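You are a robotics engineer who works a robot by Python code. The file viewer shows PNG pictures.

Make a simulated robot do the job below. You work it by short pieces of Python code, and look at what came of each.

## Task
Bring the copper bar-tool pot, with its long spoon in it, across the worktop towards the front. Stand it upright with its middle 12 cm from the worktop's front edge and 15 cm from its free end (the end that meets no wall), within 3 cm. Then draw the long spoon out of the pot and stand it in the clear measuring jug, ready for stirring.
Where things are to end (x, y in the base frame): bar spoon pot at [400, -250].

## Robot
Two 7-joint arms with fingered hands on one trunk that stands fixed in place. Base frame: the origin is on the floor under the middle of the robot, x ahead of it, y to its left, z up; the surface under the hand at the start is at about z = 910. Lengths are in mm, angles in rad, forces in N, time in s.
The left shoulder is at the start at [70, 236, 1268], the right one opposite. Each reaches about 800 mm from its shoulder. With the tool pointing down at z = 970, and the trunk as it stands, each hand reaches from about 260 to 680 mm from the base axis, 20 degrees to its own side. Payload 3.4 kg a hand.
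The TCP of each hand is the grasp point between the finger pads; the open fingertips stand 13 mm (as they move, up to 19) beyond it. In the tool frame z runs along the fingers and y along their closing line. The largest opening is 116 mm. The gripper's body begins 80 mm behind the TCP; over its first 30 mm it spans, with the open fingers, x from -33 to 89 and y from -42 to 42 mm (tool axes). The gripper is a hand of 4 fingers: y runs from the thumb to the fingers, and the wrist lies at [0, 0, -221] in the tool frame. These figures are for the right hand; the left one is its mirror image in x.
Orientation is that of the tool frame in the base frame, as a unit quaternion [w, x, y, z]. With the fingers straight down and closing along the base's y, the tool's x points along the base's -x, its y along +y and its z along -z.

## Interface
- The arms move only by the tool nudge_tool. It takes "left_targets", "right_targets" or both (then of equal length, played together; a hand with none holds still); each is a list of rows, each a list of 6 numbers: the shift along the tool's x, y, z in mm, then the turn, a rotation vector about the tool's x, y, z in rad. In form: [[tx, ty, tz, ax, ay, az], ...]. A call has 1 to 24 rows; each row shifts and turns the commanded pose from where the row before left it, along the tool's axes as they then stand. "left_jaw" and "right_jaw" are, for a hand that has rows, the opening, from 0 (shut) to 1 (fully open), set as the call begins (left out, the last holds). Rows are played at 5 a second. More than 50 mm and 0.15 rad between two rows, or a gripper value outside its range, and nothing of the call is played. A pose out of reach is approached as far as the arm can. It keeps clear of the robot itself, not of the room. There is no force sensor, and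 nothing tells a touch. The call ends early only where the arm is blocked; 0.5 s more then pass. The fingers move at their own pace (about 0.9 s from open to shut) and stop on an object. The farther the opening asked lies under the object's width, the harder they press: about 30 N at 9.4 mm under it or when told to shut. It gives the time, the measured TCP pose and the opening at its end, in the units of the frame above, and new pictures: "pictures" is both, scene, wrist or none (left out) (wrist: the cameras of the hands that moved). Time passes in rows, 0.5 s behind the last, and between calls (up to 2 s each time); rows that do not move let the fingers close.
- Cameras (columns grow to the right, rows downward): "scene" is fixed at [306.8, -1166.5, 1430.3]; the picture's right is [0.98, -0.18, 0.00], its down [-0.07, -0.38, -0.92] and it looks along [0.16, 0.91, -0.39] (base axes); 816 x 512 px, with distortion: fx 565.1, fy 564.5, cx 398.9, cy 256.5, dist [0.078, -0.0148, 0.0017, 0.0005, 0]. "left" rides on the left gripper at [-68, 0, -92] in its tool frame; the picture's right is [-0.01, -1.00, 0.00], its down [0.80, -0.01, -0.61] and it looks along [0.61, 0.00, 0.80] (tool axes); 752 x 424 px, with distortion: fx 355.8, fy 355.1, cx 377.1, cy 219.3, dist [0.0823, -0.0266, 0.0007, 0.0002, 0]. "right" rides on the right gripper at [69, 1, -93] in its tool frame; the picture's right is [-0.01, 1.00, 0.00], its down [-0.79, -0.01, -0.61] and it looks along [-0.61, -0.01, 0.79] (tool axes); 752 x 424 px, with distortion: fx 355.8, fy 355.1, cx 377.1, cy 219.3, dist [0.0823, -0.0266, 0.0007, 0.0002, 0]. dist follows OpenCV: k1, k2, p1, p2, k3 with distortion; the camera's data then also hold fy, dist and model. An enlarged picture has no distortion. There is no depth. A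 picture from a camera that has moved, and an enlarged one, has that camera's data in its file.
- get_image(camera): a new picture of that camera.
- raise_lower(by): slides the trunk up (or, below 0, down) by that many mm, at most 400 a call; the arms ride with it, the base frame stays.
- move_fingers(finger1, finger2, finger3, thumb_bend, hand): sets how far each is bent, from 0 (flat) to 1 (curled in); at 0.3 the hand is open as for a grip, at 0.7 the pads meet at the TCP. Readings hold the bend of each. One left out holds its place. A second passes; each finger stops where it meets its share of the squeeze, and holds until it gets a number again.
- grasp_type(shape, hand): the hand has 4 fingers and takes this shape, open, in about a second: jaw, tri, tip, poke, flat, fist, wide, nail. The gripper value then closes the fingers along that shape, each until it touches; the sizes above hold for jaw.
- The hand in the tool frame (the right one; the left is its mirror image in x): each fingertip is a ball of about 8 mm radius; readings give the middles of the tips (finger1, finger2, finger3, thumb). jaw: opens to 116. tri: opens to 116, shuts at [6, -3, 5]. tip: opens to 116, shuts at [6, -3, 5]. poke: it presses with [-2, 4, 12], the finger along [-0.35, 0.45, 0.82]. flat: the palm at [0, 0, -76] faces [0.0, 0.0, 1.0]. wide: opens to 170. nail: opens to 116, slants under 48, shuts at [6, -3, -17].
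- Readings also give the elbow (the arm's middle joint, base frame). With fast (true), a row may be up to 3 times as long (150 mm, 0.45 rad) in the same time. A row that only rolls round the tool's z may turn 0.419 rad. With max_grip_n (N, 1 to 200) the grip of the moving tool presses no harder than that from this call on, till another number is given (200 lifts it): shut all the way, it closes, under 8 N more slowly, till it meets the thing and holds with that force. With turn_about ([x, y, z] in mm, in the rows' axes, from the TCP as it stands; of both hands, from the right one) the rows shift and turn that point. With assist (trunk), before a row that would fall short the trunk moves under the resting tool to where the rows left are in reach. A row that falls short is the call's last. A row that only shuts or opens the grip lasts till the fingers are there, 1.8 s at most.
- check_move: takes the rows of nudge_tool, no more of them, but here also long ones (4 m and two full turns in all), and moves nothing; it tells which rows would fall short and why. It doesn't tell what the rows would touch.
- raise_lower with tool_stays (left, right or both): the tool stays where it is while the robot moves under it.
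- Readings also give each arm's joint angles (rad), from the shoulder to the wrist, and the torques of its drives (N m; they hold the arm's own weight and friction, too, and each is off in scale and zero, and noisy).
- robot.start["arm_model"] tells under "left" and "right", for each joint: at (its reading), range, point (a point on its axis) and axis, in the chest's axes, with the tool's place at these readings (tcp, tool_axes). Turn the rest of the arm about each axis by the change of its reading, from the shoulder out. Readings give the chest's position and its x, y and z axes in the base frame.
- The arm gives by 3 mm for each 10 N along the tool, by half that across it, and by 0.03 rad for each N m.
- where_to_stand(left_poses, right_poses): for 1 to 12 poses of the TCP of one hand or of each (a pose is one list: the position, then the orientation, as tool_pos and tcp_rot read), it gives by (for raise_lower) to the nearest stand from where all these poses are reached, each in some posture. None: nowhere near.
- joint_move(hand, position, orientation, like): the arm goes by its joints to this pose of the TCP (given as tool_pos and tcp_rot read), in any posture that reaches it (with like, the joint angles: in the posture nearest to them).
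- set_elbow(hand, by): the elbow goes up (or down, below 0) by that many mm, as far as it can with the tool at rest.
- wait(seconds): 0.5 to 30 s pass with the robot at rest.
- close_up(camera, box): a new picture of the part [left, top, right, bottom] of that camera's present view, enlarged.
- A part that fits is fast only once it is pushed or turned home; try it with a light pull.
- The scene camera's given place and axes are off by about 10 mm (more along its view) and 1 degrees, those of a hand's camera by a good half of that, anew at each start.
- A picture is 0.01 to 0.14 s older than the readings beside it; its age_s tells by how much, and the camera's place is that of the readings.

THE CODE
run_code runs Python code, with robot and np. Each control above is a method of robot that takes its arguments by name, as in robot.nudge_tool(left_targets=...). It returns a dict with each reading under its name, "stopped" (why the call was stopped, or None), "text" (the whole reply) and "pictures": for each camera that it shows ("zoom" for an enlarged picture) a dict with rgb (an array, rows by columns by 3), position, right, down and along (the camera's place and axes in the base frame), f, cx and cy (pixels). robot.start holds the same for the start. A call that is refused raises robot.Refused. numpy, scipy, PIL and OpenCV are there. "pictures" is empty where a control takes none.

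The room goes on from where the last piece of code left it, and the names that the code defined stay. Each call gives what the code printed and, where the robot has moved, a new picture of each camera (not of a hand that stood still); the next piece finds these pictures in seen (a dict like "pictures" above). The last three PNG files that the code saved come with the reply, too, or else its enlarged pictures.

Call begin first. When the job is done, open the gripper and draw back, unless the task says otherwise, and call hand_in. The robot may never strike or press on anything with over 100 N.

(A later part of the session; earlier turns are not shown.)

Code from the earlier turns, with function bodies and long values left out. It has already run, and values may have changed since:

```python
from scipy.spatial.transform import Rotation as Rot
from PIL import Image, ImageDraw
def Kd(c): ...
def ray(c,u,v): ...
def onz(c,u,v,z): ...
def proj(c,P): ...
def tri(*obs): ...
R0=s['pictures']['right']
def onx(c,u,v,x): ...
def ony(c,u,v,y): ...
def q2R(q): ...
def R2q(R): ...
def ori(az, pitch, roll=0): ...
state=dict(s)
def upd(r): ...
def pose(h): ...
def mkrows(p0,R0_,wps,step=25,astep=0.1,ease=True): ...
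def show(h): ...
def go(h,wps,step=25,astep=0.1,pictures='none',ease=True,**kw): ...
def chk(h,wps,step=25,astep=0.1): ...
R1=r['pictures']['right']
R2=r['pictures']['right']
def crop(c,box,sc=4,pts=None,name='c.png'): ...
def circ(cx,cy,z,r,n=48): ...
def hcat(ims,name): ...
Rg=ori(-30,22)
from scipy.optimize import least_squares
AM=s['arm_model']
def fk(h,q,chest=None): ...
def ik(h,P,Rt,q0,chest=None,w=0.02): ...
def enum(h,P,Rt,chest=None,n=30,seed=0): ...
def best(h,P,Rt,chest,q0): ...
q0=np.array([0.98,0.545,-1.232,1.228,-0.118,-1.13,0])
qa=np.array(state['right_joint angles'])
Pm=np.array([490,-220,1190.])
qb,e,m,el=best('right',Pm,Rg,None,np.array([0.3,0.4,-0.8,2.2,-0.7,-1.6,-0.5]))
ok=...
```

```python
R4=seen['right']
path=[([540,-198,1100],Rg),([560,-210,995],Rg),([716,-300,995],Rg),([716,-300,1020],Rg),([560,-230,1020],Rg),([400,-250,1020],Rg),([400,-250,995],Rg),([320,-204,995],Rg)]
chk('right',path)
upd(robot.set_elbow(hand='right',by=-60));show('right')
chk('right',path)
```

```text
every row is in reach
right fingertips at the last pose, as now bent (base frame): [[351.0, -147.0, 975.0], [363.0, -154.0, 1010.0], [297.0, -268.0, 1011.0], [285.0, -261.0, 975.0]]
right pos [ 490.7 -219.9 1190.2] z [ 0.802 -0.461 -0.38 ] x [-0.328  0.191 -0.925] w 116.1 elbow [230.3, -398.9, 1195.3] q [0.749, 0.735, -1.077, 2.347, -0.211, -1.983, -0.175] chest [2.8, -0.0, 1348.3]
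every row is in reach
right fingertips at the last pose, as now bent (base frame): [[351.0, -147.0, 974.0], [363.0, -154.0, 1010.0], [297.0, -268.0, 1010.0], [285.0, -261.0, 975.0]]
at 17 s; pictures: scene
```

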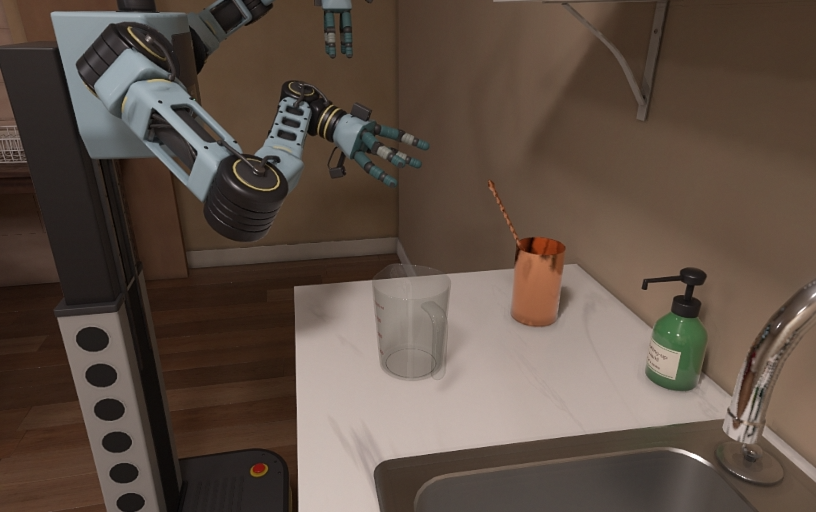

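```python
r=go('right',[([535,-198,1100],Rg)],pictures='wrist');R5=r['pictures']['right']
r=go('right',[([560,-210,1020],Rg)],step=18,pictures='both');R6=r['pictures']['right']
Image.fromarray(R5['rgb']).save('R5.png')
```

```text
right pos [ 534.5 -198.6 1100.6] z [ 0.804 -0.468 -0.367] x [-0.319  0.181 -0.93 ] w 116.1 elbow [226.4, -373.1, 1170.0] q [0.679, 0.618, -1.192, 2.014, -0.354, -1.768, -0.038] chest [3.0, -0.0, 1348.3]
right pos [ 559.4 -211.  1018.4] z [ 0.8   -0.467 -0.376] x [-0.326  0.189 -0.926] w 116.1 elbow [220.1, -362.6, 1153.7] q [0.614, 0.571, -1.227, 1.745, -0.419, -1.56, 0.103] chest [3.1, 0.1, 1348.3]
at 21 s; pictures: scene, right, R5.png
```

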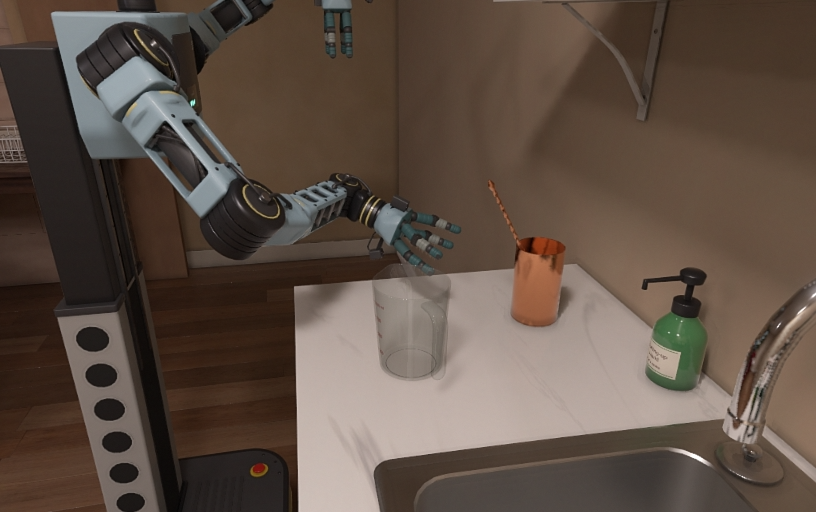

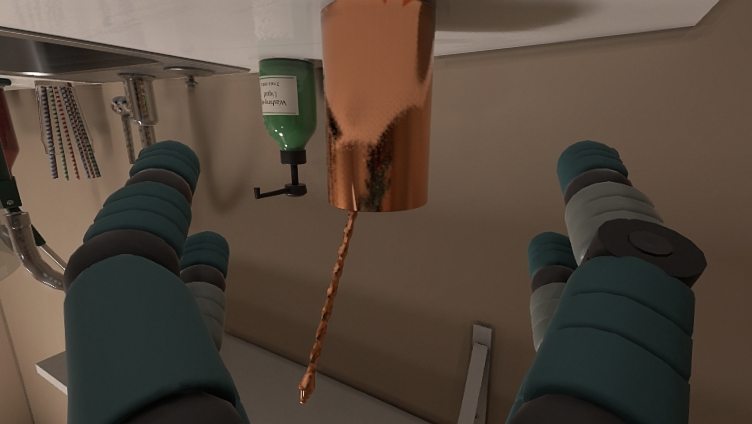

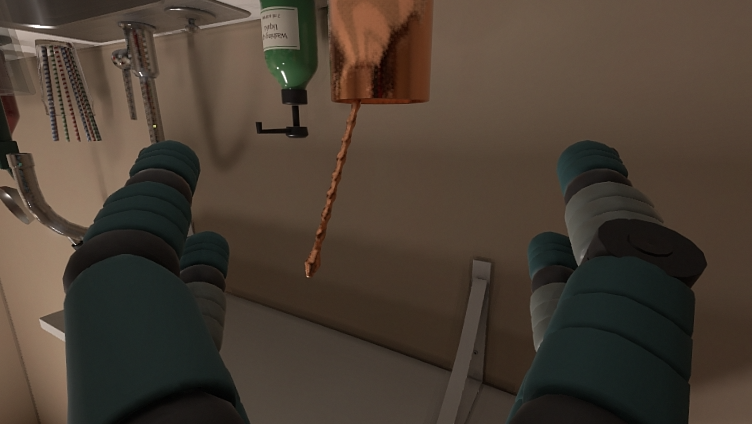

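```python
def corr(c,x):
    B=np.stack([c['right'],c['down'],c['along']],1)
    B2=B@Rot.from_rotvec(x[3:6]).as_matrix();d=dict(c)
    d['position']=np.array(c['position'])+B@x[:3];d['right'],d['down'],d['along']=B2[:,0],B2[:,1],B2[:,2];return d
obs={'tip':[(R0,433,394),(R1,413,328.5),(R2,306.5,243),(R4,366.5,147),(R5,307.5,277),(R6,302,403)],
 'corner':[(R0,503,338),(R1,500,304),(R2,466.5,267.5),(R6,694,26)],
 'jugb':[(R0,342.5,149.5),(R1,314,64.5)],
 'brk':[(R4,512,191),(R5,483,260),(R6,483,324)],
 'nozzle':[(R4,290.5,50),(R5,259.5,122.5),(R6,257,188)]}
names=list(obs)
def res(v):
    x=v[:6];o=[x[:3]/4,x[3:]/0.008]
    for i,n in enumerate(names):
        P=v[6+3*i:9+3*i]
        for c,u,w in obs[n]: o.append((proj(corr(c,x),P)[0]-[u,w])/1.0)
    return np.concatenate(o)
v0=np.r_[np.zeros(6),np.concatenate([tri(*obs[n])[0] for n in names])]
print([ (n,tri(*obs[n])) for n in names])
o=least_squares(res,v0,x_scale=np.r_[[1]*3,[.002]*3,[1]*(3*len(names))]);XR=o.x[:6]
print(XR,o.x[6:].reshape(-1,3),o.fun.round(1))
cr=lambda c:corr(c,XR)
pc=tri(*[(cr(c),u,v) for c,u,v in ((R0,417,343),(R1,401.5,294.5),(R2,335,236.5))]);print(pc)
pc=pc[0]
pts=[(circ(pc[0],pc[1],pc[2],40),'cyan'),(circ(pc[0],pc[1],910,39),'yellow')]
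hcat([crop(cr(R2),(285,130,385,290),4,pts,None),crop(cr(R5),(300,0,460,160),4,pts,None),crop(cr(R6),(300,0,460,230),3,pts,None)],'pot.png')
```

```text
[('tip', (array([ 613.199, -300.218, 1177.277]), [2.9, 2.0, 3.5, 2.4, 1.4, 0.8])), ('corner', (array([895.09 , -99.372, 918.409]), [3.3, 2.9, 3.3, 2.6])), ('jugb', (array([ 464.42 , -407.113,  907.977]), [0.1, 0.1])), ('brk', (array([ 904.613, -247.591, 1256.657]), [0.7, 1.5, 0.9])), ('nozzle', (array([ 776.064, -513.36 , 1074.516]), [1.0, 2.1, 1.2]))]
[ 0.884 -3.827 -7.284  0.003  0.004 -0.005] [[ 612.235 -297.368 1173.389]
 [ 895.073  -91.733  911.314]
 [ 455.98  -404.802  910.654]
 [ 901.363 -241.793 1248.663]
 [ 772.146 -508.122 1068.056]] [ 0.2 -1.  -1.8  0.4  0.5 -0.6  0.4 -0.5  1.1 -0.3 -1.4  0.4 -0.9  0.2  1.8 -0.7 -0.5  0.5  0.2  0.5  0.7 -0.1 -1.8 -0.2  0.3  0.1 -0.2  0.1  0.1
 -0.   0.1  0.6 -0.  -1.2 -0.   0.6  0.   0.8  0.5 -1.7 -0.5  0.9]
(array([ 713.27 , -296.54 , 1045.727]), [0.1, 1.4, 1.3])
at 21 s; pictures: pot.png
```

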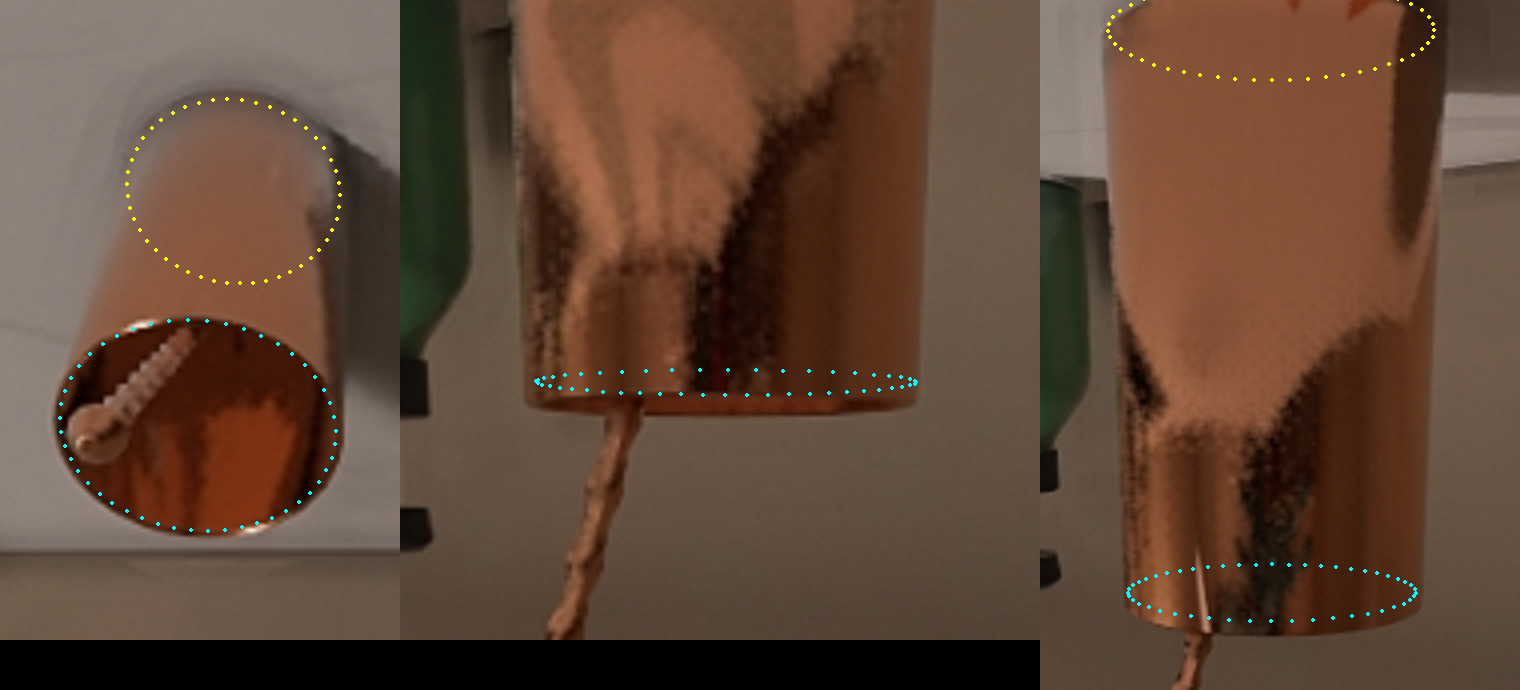

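```python
POT=np.array([712,-297,995.]);dh=np.array([np.cos(np.radians(-30)),np.sin(np.radians(-30)),0])
r=go('right',[(POT-130*dh,Rg),(POT-60*dh,Rg)],step=15,pictures='both');R7=r['pictures']['right']
robot.close_up(camera='scene',box=[400,160,620,340])
```

```text
right pos [ 660.9 -264.1  997.6] z [ 0.804 -0.46  -0.377] x [-0.329  0.185 -0.926] w 116.1 elbow [250.2, -344.8, 1167.0] q [0.75, 0.496, -1.183, 1.3, -0.342, -1.201, 0.113] chest [3.4, 1.5, 1347.4]
at 25 s; pictures: scene, right, 118_zoom.png
```

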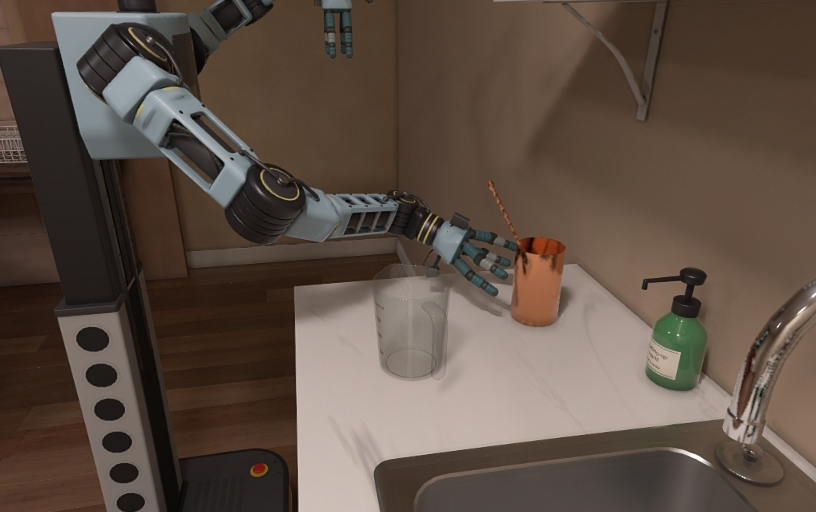

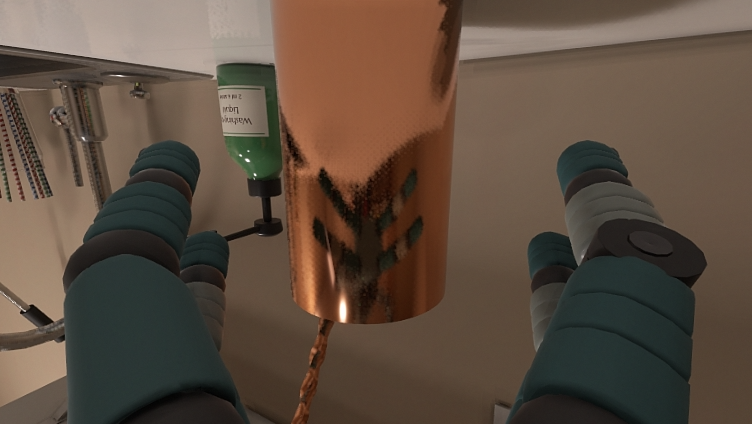

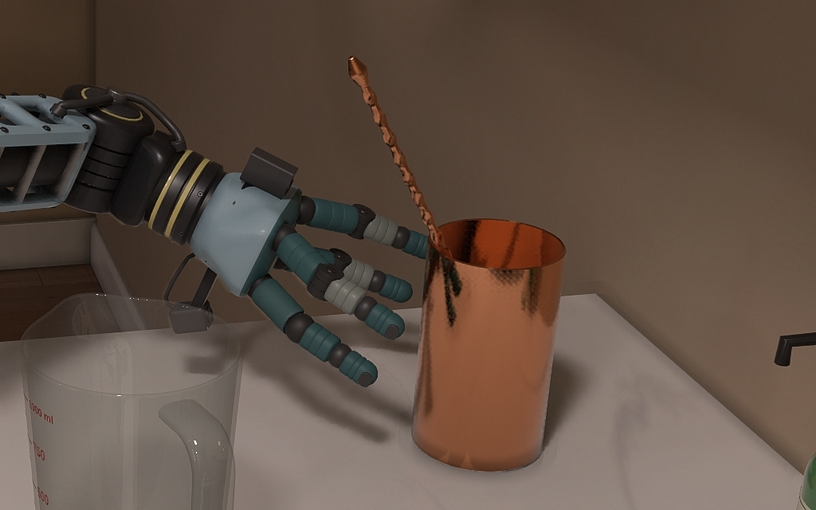

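```python
POT=np.array([711,-298.5,994.])
r=go('right',[(POT-45*dh,Rg),(POT-1*dh,Rg)],step=10,pictures='both');R8=r['pictures']['right']
robot.close_up(camera='scene',box=[430,160,620,340])
```

```text
right pos [ 710.6 -298.2  993.2] z [ 0.807 -0.459 -0.371] x [-0.319  0.191 -0.929] w 116.1 elbow [271.5, -321.6, 1180.1] q [0.831, 0.419, -1.159, 1.007, -0.337, -0.991, 0.124] chest [3.7, 1.5, 1347.4]
at 27 s; pictures: scene, right, 121_zoom.png
```

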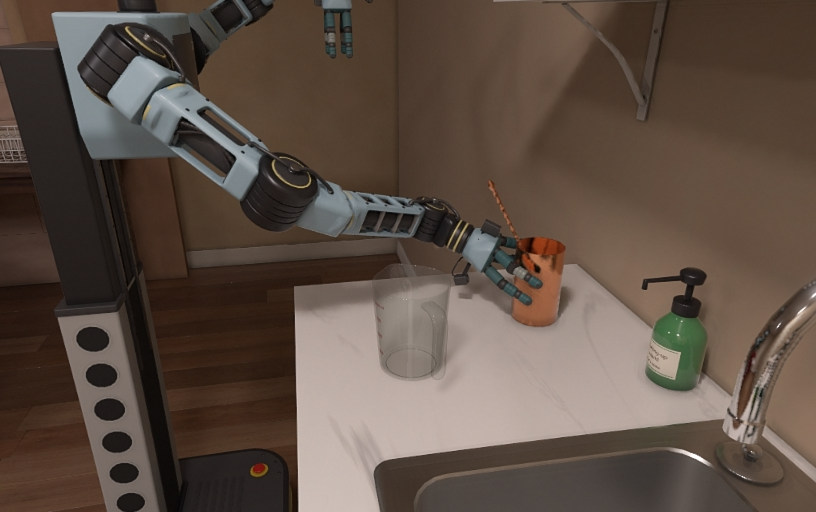

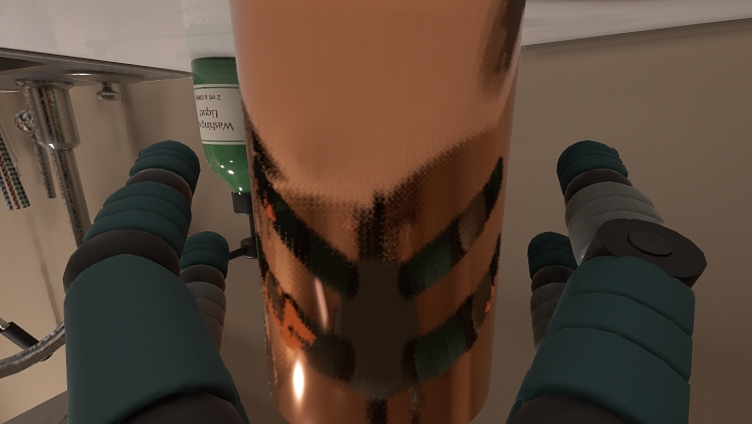

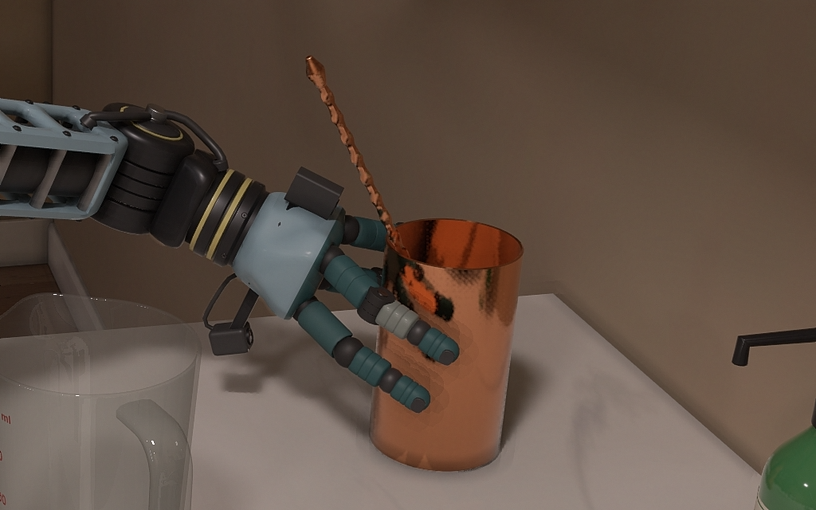

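```python
Z=[[0,0,0,0,0,0]]
r=upd(robot.nudge_tool(right_targets=Z*3,right_jaw=0.82))
r=upd(robot.nudge_tool(right_targets=Z*6,right_jaw=0.0,max_grip_n=25,pictures='both'));show('right');print(r['right_fingertips'],r['right_bend'],r['right_joint torques'])
robot.close_up(camera='scene',box=[430,160,620,340])
```

```text
right pos [ 710.9 -298.5  993.1] z [ 0.807 -0.459 -0.373] x [-0.32   0.191 -0.928] w 75.0 elbow [271.5, -321.6, 1180.1] q [0.833, 0.419, -1.159, 1.007, -0.335, -0.991, 0.122] chest [3.8, 1.3, 1347.4]
[[19.1, 44.9, 4.4], [-19.1, 46.5, 5.2], [-18.8, -44.7, 5.3], [19.1, -46.0, 4.8]] [0.44, 0.44, 0.45, 0.44] [12.24, 0.48, 3.15, 2.64, -0.62, 0.07, -0.05]
at 31 s; pictures: scene, right, 125_zoom.png
```

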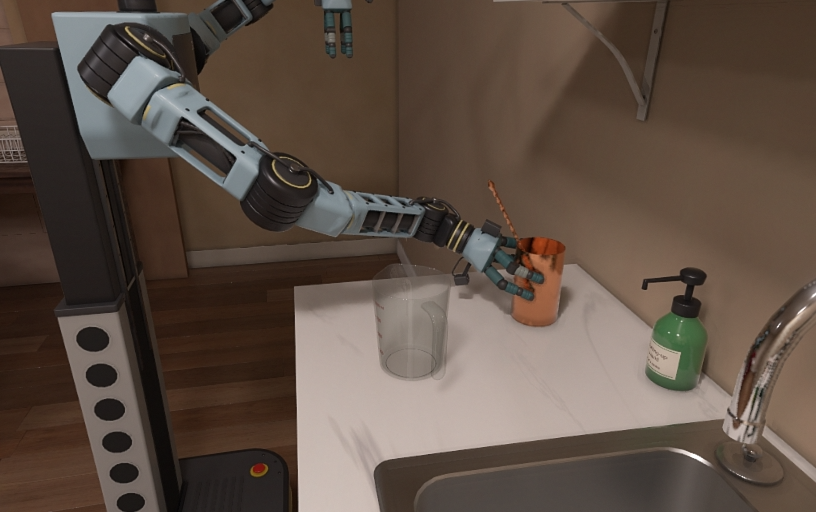

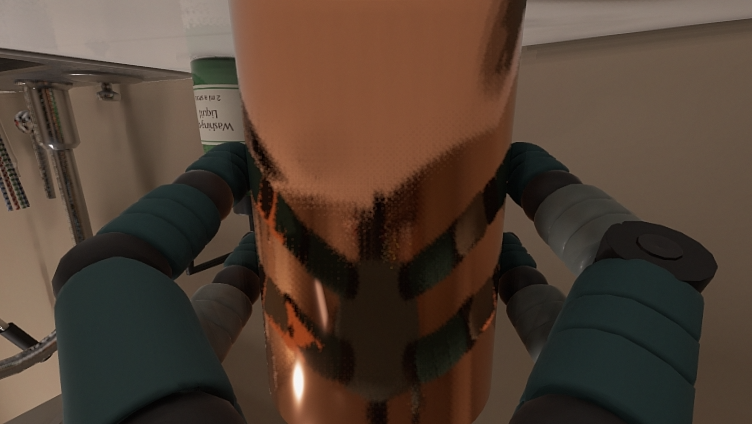

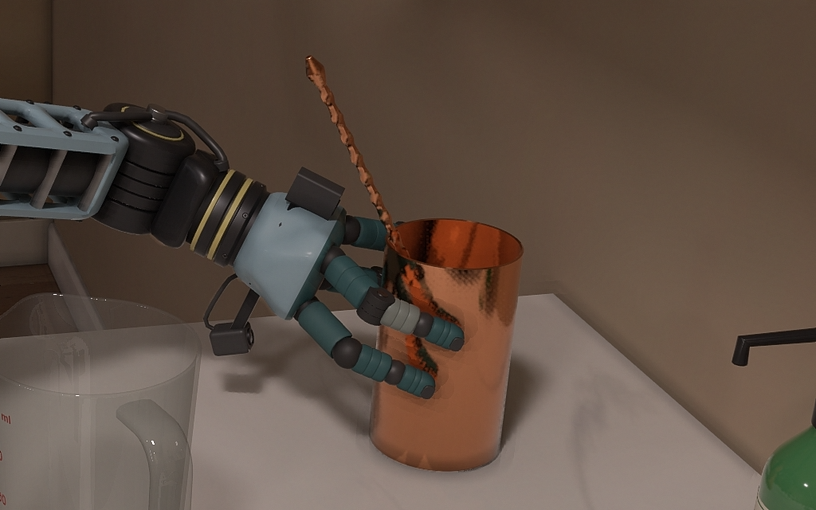

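```python
pg,Rgm=pose('right')
r=go('right',[(pg+[0,0,25],None)],step=6,pictures='both');print(r['right_fingertips'],r['right_joint torques'])
robot.close_up(camera='scene',box=[430,150,620,340])
```

```text
right pos [ 710.  -300.2 1016.3] z [ 0.806 -0.46  -0.373] x [-0.319  0.193 -0.928] w 75.0 elbow [271.4, -337.2, 1187.7] q [0.853, 0.469, -1.162, 1.105, -0.281, -1.04, 0.077] chest [4.9, 0.5, 1349.2]
[[19.1, 44.9, 4.4], [-19.1, 46.5, 5.2], [-18.8, -44.7, 5.3], [19.1, -46.0, 4.8]] [15.8, 1.62, 4.91, 3.31, -1.5, -0.01, -0.09]
at 32 s; pictures: scene, right, 128_zoom.png
```

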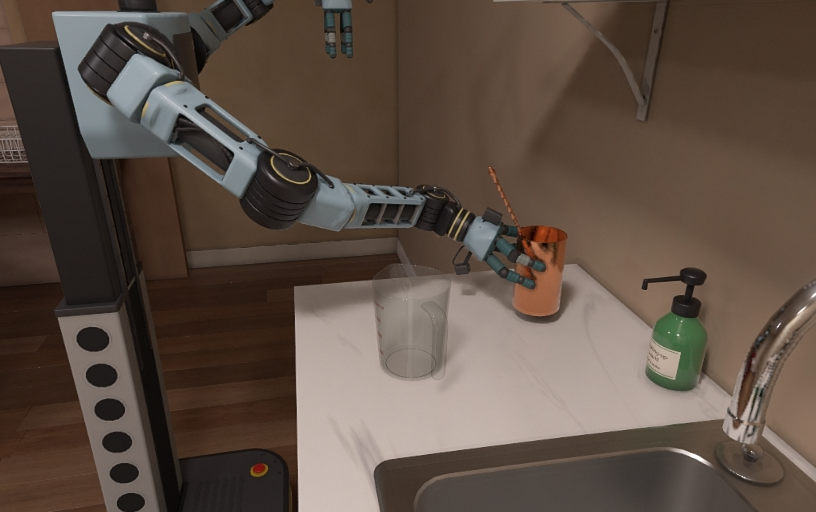

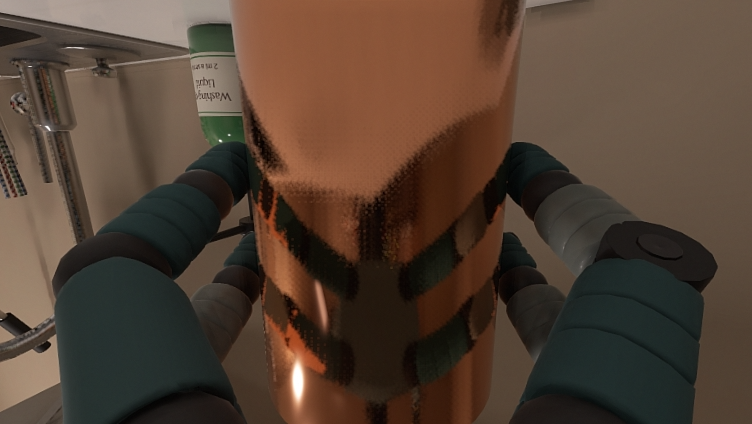

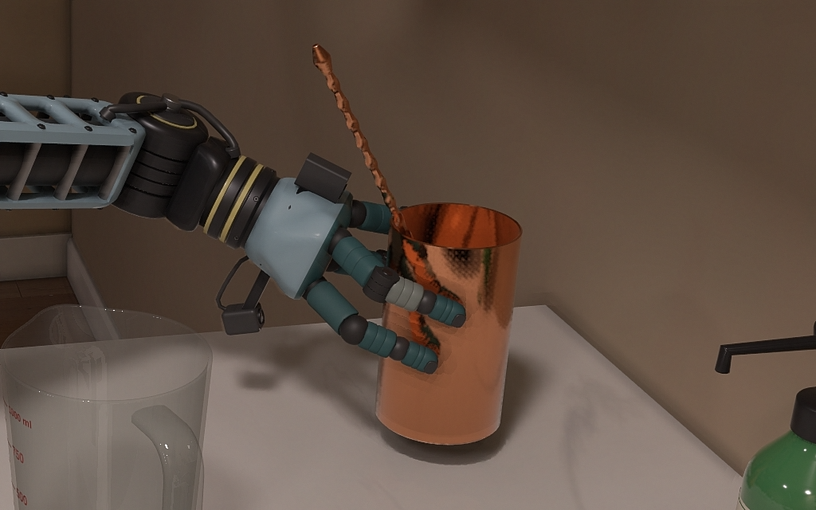

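```python
zc=pg[2]+25
chk('right',[([580,-228,zc],Rgm),([450,-230,zc],Rgm),([400,-250,zc],Rgm)])
r=go('right',[([580,-228,zc],Rgm)],step=15)
r=go('right',[([450,-230,zc],Rgm),([400,-250,zc],Rgm)],step=14,pictures='both');print(r['right_fingertips'],r['right_joint torques'])
robot.close_up(camera='scene',box=[250,160,470,380])
```

```text
every row is in reach
right fingertips at the last pose, as now bent (base frame): [[419.0, -208.0, 1000.0], [433.0, -215.0, 1035.0], [388.0, -294.0, 1034.0], [375.0, -287.0, 999.0]]
right pos [ 579.5 -226.2 1018.9] z [ 0.807 -0.459 -0.373] x [-0.32   0.191 -0.928] w 74.9 elbow [222.0, -367.5, 1163.0] q [0.648, 0.599, -1.22, 1.7, -0.384, -1.485, 0.113] chest [4.1, 0.9, 1348.6]
right pos [ 401.1 -251.3 1019.7] z [ 0.807 -0.457 -0.373] x [-0.32   0.192 -0.928] w 74.8 elbow [143.1, -437.9, 1171.3] q [0.363, 0.916, -1.382, 2.255, -0.623, -1.784, 0.269] chest [2.7, 0.1, 1348.5]
[[19.1, 44.9, 4.4], [-19.1, 46.5, 5.2], [-18.8, -44.7, 5.3], [19.1, -46.0, 4.8]] [5.7, 3.04, 3.53, 4.63, -1.76, -0.47, -0.04]
at 39 s; pictures: scene, right, 133_zoom.png
```

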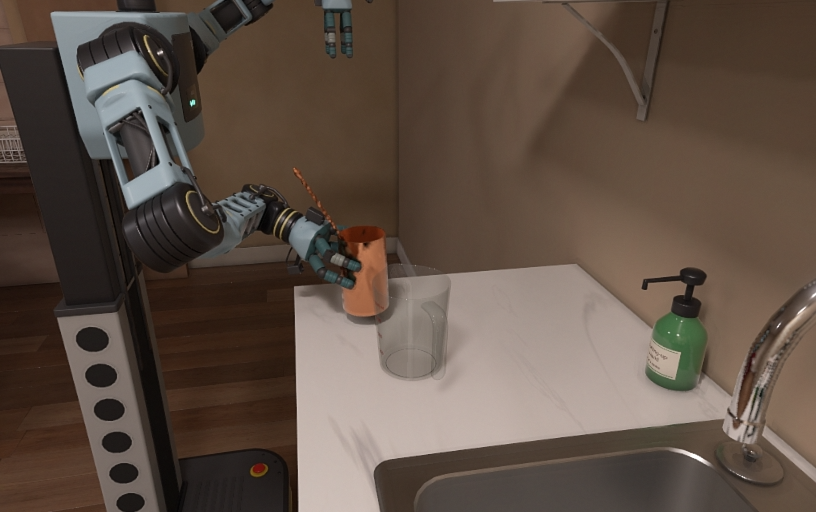

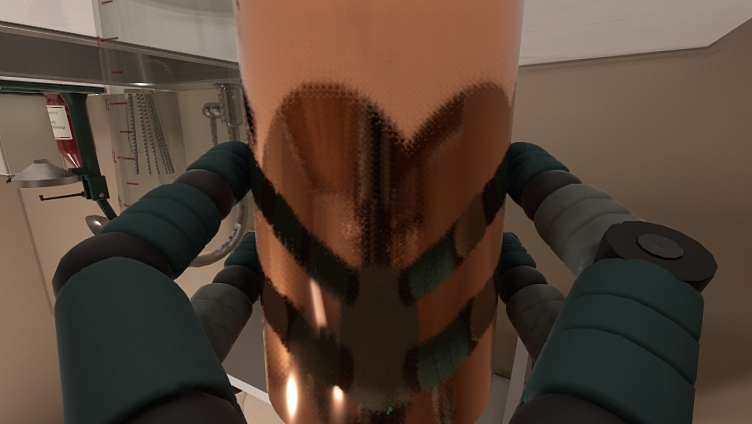

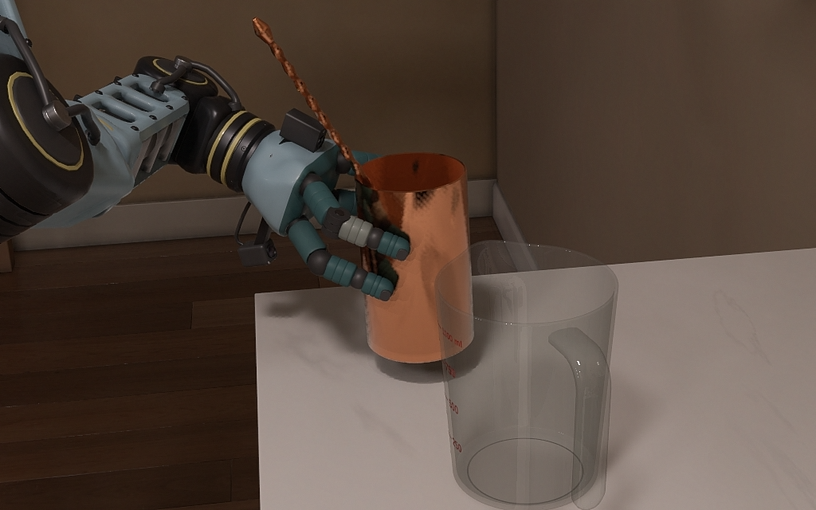

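```python
r=go('right',[([400,-250,1000],Rgm)],step=6);print(r['right_joint torques'])
r=go('right',[([400,-250,pg[2]-0.5],Rgm)],step=2.5,pictures='both');print(r['right_fingertips'],r['right_joint torques'])
robot.close_up(camera='scene',box=[270,190,430,350])
```

```text
right pos [ 399.7 -249.6  999. ] z [ 0.807 -0.46  -0.371] x [-0.322  0.183 -0.929] w 74.4 elbow [141.6, -429.8, 1163.3] q [0.344, 0.885, -1.4, 2.185, -0.649, -1.765, 0.297] chest [2.8, 0.2, 1348.5]
[5.6, 3.39, 3.4, 4.47, -1.72, -0.4, -0.02]
right pos [ 399.8 -249.4  994.4] z [ 0.805 -0.459 -0.375] x [-0.322  0.193 -0.927] w 74.4 elbow [141.9, -428.2, 1166.6] q [0.339, 0.881, -1.398, 2.166, -0.649, -1.747, 0.316] chest [2.6, 0.5, 1348.6]
[[19.1, 44.9, 4.4], [-19.1, 46.5, 5.2], [-18.8, -44.7, 5.3], [19.5, -46.2, 3.1]] [3.81, 3.3, 2.05, 4.13, -0.74, -0.27, -0.06]
at 42 s; pictures: scene, right, 137_zoom.png
```

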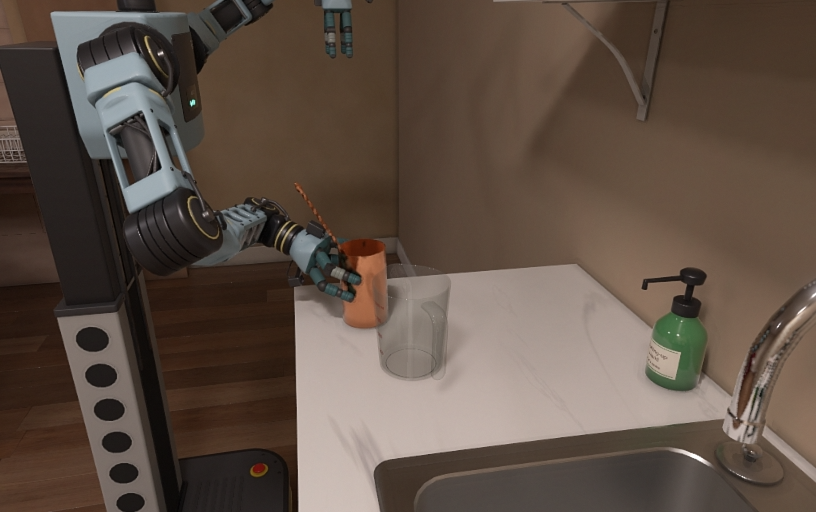

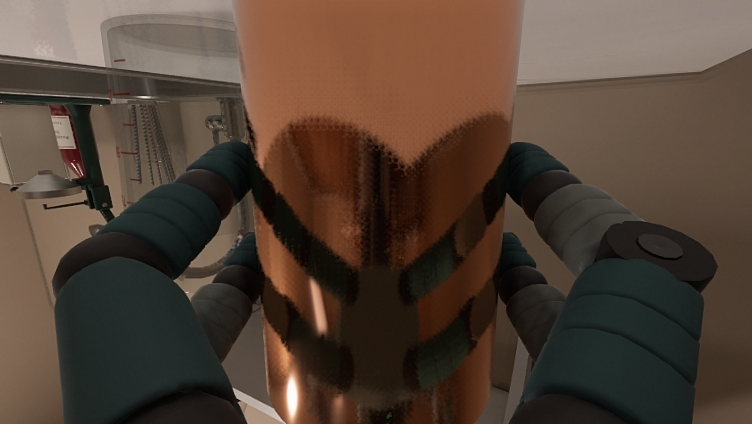

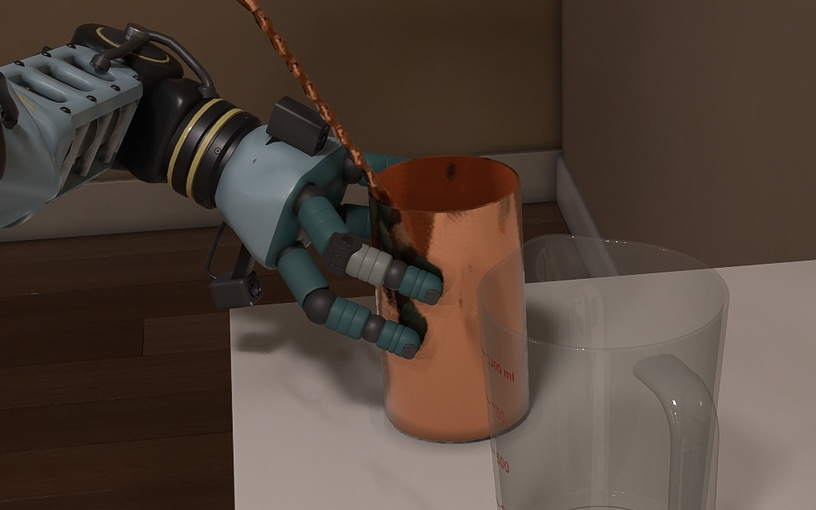

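```python
r=upd(robot.nudge_tool(right_targets=Z*3,right_jaw=0.70))
r=upd(robot.nudge_tool(right_targets=Z*3,right_jaw=0.80))
r=upd(robot.nudge_tool(right_targets=Z*3,right_jaw=1.0,pictures='both'));show('right')
robot.close_up(camera='scene',box=[270,170,450,350])
P0=np.array([400,-250,994.])
chk('right',[(P0-85*dh,Rg)])
```

```text
right pos [ 401.2 -248.4  993. ] z [ 0.806 -0.457 -0.375] x [-0.323  0.19  -0.927] w 115.9 elbow [141.9, -428.2, 1166.6] q [0.339, 0.878, -1.398, 2.164, -0.649, -1.749, 0.314] chest [2.2, 0.6, 1348.5]
every row is in reach
right fingertips at the last pose, as now bent (base frame): [[356.0, -150.0, 974.0], [368.0, -157.0, 1010.0], [302.0, -271.0, 1009.0], [290.0, -264.0, 974.0]]
at 45 s; pictures: scene, right, 142_zoom.png
```

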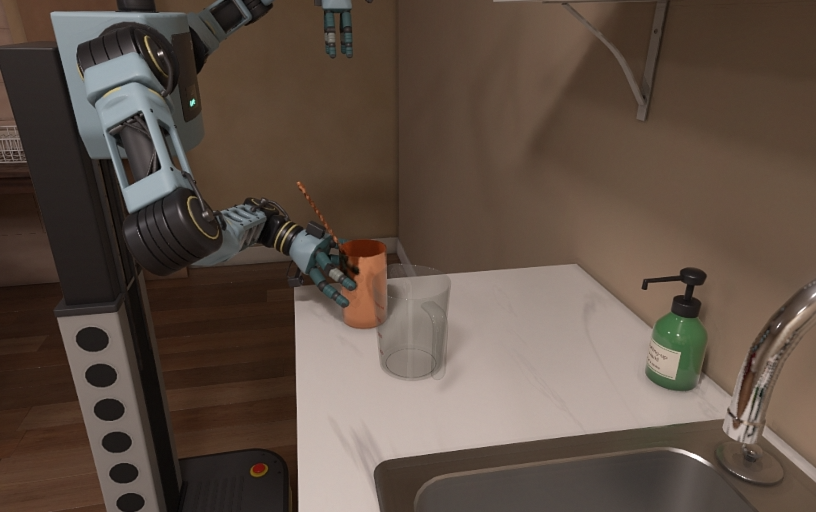

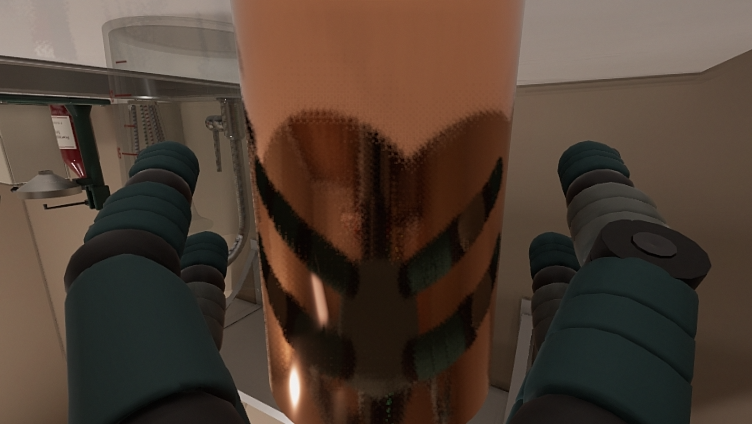

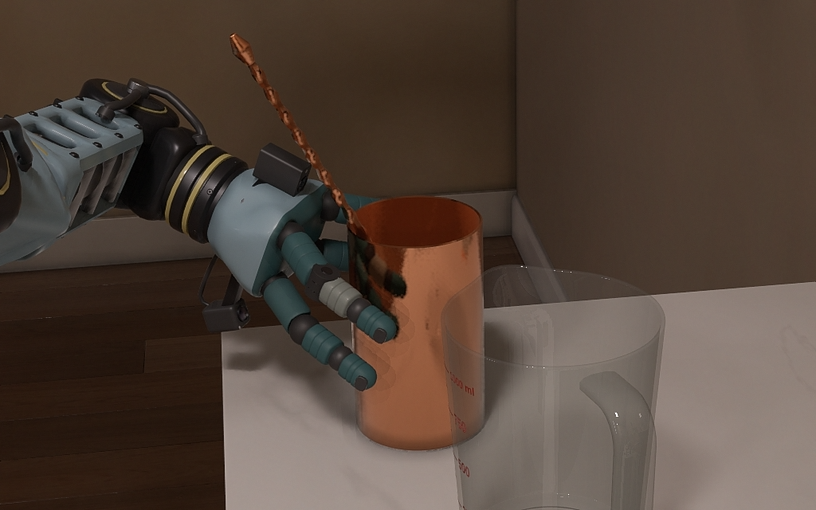

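```python
r=go('right',[(P0-85*dh,Rg)],step=12,pictures='both');R9=r['pictures']['right'];S9=r['pictures']['scene']
```

```text
right pos [ 325.4 -207.5  994.2] z [ 0.801 -0.467 -0.376] x [-0.321  0.195 -0.927] w 115.9 elbow [98.8, -400.9, 1127.2] q [0.101, 0.749, -1.403, 2.213, -0.918, -1.888, 0.237] chest [2.1, 1.4, 1348.0]
at 48 s; pictures: scene, right
```

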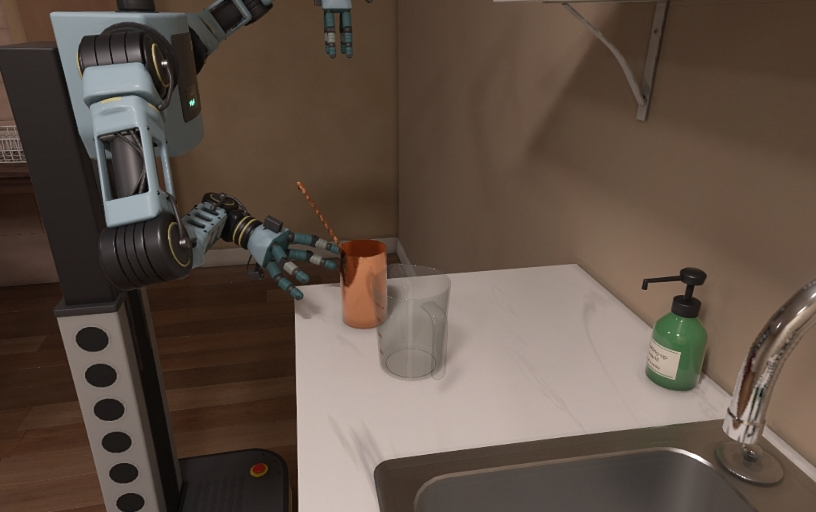

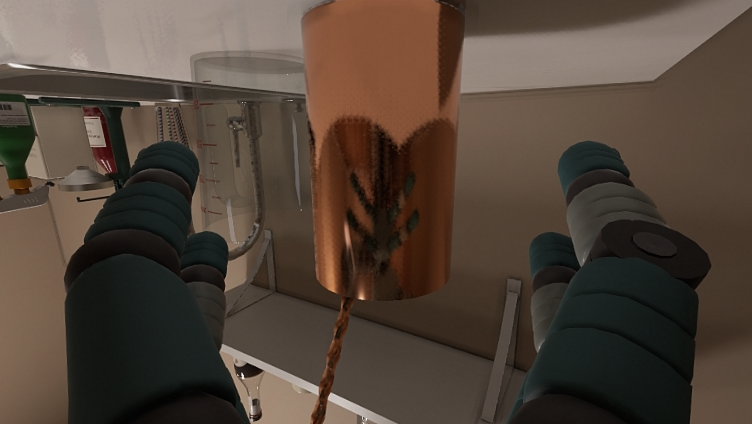

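```python
chk('right',[([275,-190,994],ori(-35,22)),([235,-280,994],ori(-35,20)),([225,-400,994],ori(-20,20)),([215,-520,1020],ori(10,35)),([200,-540,1100],ori(30,50))])
def ori_stem(az,sd):
    x=-np.array(sd)/np.linalg.norm(sd);a=np.radians(az);z=np.array([np.cos(a),np.sin(a),0]);z=z-x*(z@x);z/=np.linalg.norm(z)
    return np.stack([x,np.cross(z,x),z],1)
sd=np.array([-0.44,0,0.9])
poses={'pre':([324,-150,1124],ori_stem(-90,sd)),'grasp':([324,-252,1124],ori_stem(-90,sd)),'vert':([400,-250,1170],ori(-80,0)),'up':([400,-250,1340],ori(-75,0)),
 'over':([456,-405,1340],ori(-62,0)),'in':([456,-405,1170],ori(-62,0)),'lean':([368,-437,1114],ori_stem(-70,[-0.94*.56,-.34*.56,.83]))}
for cz in (1348,1300,1250,1200):
    q=np.array([1.0,0.3,-1.2,1.5,0,0,0]);print(cz)
    for k,(P,Rr) in poses.items():
        q,e,m,el=best('left',np.array(P,float),Rr,[3,0,cz],q);print(' ',k,round(e,2),round(m,2),q.round(2),el.round())
```

```text
every row is in reach
right fingertips at the last pose, as now bent (base frame): [[157.0, -490.0, 1085.0], [182.0, -475.0, 1109.0], [249.0, -589.0, 1109.0], [225.0, -604.0, 1085.0]]
1348
  pre 0.0 0.59 [ 1.06  0.55 -1.79  1.93  0.75  0.28  1.33] [ 283.  358. 1221.]
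  grasp 0.0 0.61 [ 0.94  0.21 -1.66  1.66  0.65  0.15  1.39] [ 289.  266. 1184.]
  vert 0.0 0.6 [ 0.9   0.2  -1.45  1.65  0.83 -0.02  1.65] [ 287.  263. 1180.]
  up 0.0 0.57 [ 1.19  0.17 -1.28  1.88  0.47 -0.44  2.31] [ 328.  256. 1254.]
  over 1.4 0.01 [ 1.48 -0.39 -1.51  1.14  0.02 -0.42  2.99] [ 311.  107. 1328.]
  in 2.59 0.01 [ 0.91 -0.39 -1.42  1.01 -0.58 -0.25  2.99] [ 265.  107. 1204.]
  lean 3.95 0.01 [ 0.78 -0.39 -1.57  1.04 -1.09 -0.23  2.87] [ 241.  107. 1177.]
1300
  pre 0.0 0.47 [ 1.13  0.59 -1.74  2.04  0.86  0.18  1.3 ] [ 289.  366. 1193.]
  grasp 0.0 0.63 [ 0.99  0.23 -1.6   1.78  0.84  0.03  1.27] [ 299.  272. 1150.]
  vert 0.0 0.6 [ 0.94  0.2  -1.38  1.73  0.72 -0.14  1.82] [ 296.  265. 1144.]
  up 0.0 0.55 [ 1.33  0.15 -1.25  1.87  0.59 -0.48  2.34] [ 339.  253. 1243.]
  over 1.43 0.01 [ 1.65 -0.39 -1.51  1.13  0.19 -0.42  2.99] [ 311.  107. 1321.]
  in 1.94 0.01 [ 1.06 -0.39 -1.46  1.06 -0.42 -0.31  2.99] [ 283.  107. 1184.]
  lean 3.34 0.01 [ 0.89 -0.39 -1.57  1.12 -0.75 -0.27  2.63] [ 259.  107. 1149.]
1250
  pre 0.0 0.37 [ 1.2   0.61 -1.66  2.14  1.    0.09  1.27] [ 294.  372. 1162.]
  grasp 0.0 0.63 [ 1.02  0.23 -1.5   1.87  0.85 -0.1   1.31] [ 305.  273. 1110.]
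  vert 0.0 0.6 [ 1.07  0.2  -1.36  1.8   0.63 -0.22  2.03] [ 313.  265. 1124.]
  up 0.0 0.55 [ 1.49  0.14 -1.22  1.84  0.73 -0.5   2.36] [ 345.  251. 1237.]
  over 1.59 0.01 [ 1.83 -0.39 -1.53  1.09  0.38 -0.39  2.99] [ 303.  107. 1315.]
  in 1.57 0.01 [ 1.22 -0.39 -1.49  1.11 -0.24 -0.37  2.99] [ 299.  107. 1170.]
  lean 3.03 0.01 [ 1.04 -0.39 -1.57  1.2  -0.49 -0.33  2.5 ] [ 279.  107. 1127.]
1200
  pre 0.0 0.31 [ 1.24  0.63 -1.54  2.21  1.25 -0.03  1.12] [ 297.  375. 1124.]
  grasp 0.0 0.59 [ 1.1   0.22 -1.42  1.93  0.84 -0.2   1.41] [ 315.  271. 1079.]
  vert 0.0 0.61 [ 1.23  0.2  -1.36  1.83  0.62 -0.27  2.21] [ 330.  266. 1114.]
  up 0.0 0.54 [ 1.67  0.14 -1.22  1.77  0.89 -0.49  2.37] [ 343.  250. 1236.]
  over 1.94 0.01 [ 2.01 -0.39 -1.57  1.04  0.6  -0.34  2.97] [ 289.  107. 1304.]
  in 1.42 0.01 [ 1.4  -0.39 -1.5   1.13 -0.06 -0.41  2.99] [ 309.  107. 1161.]
  lean 2.95 0.01 [ 1.21 -0.39 -1.57  1.26 -0.28 -0.38  2.47] [ 297.  107. 1115.]
at 48 s; pictures: scene
```

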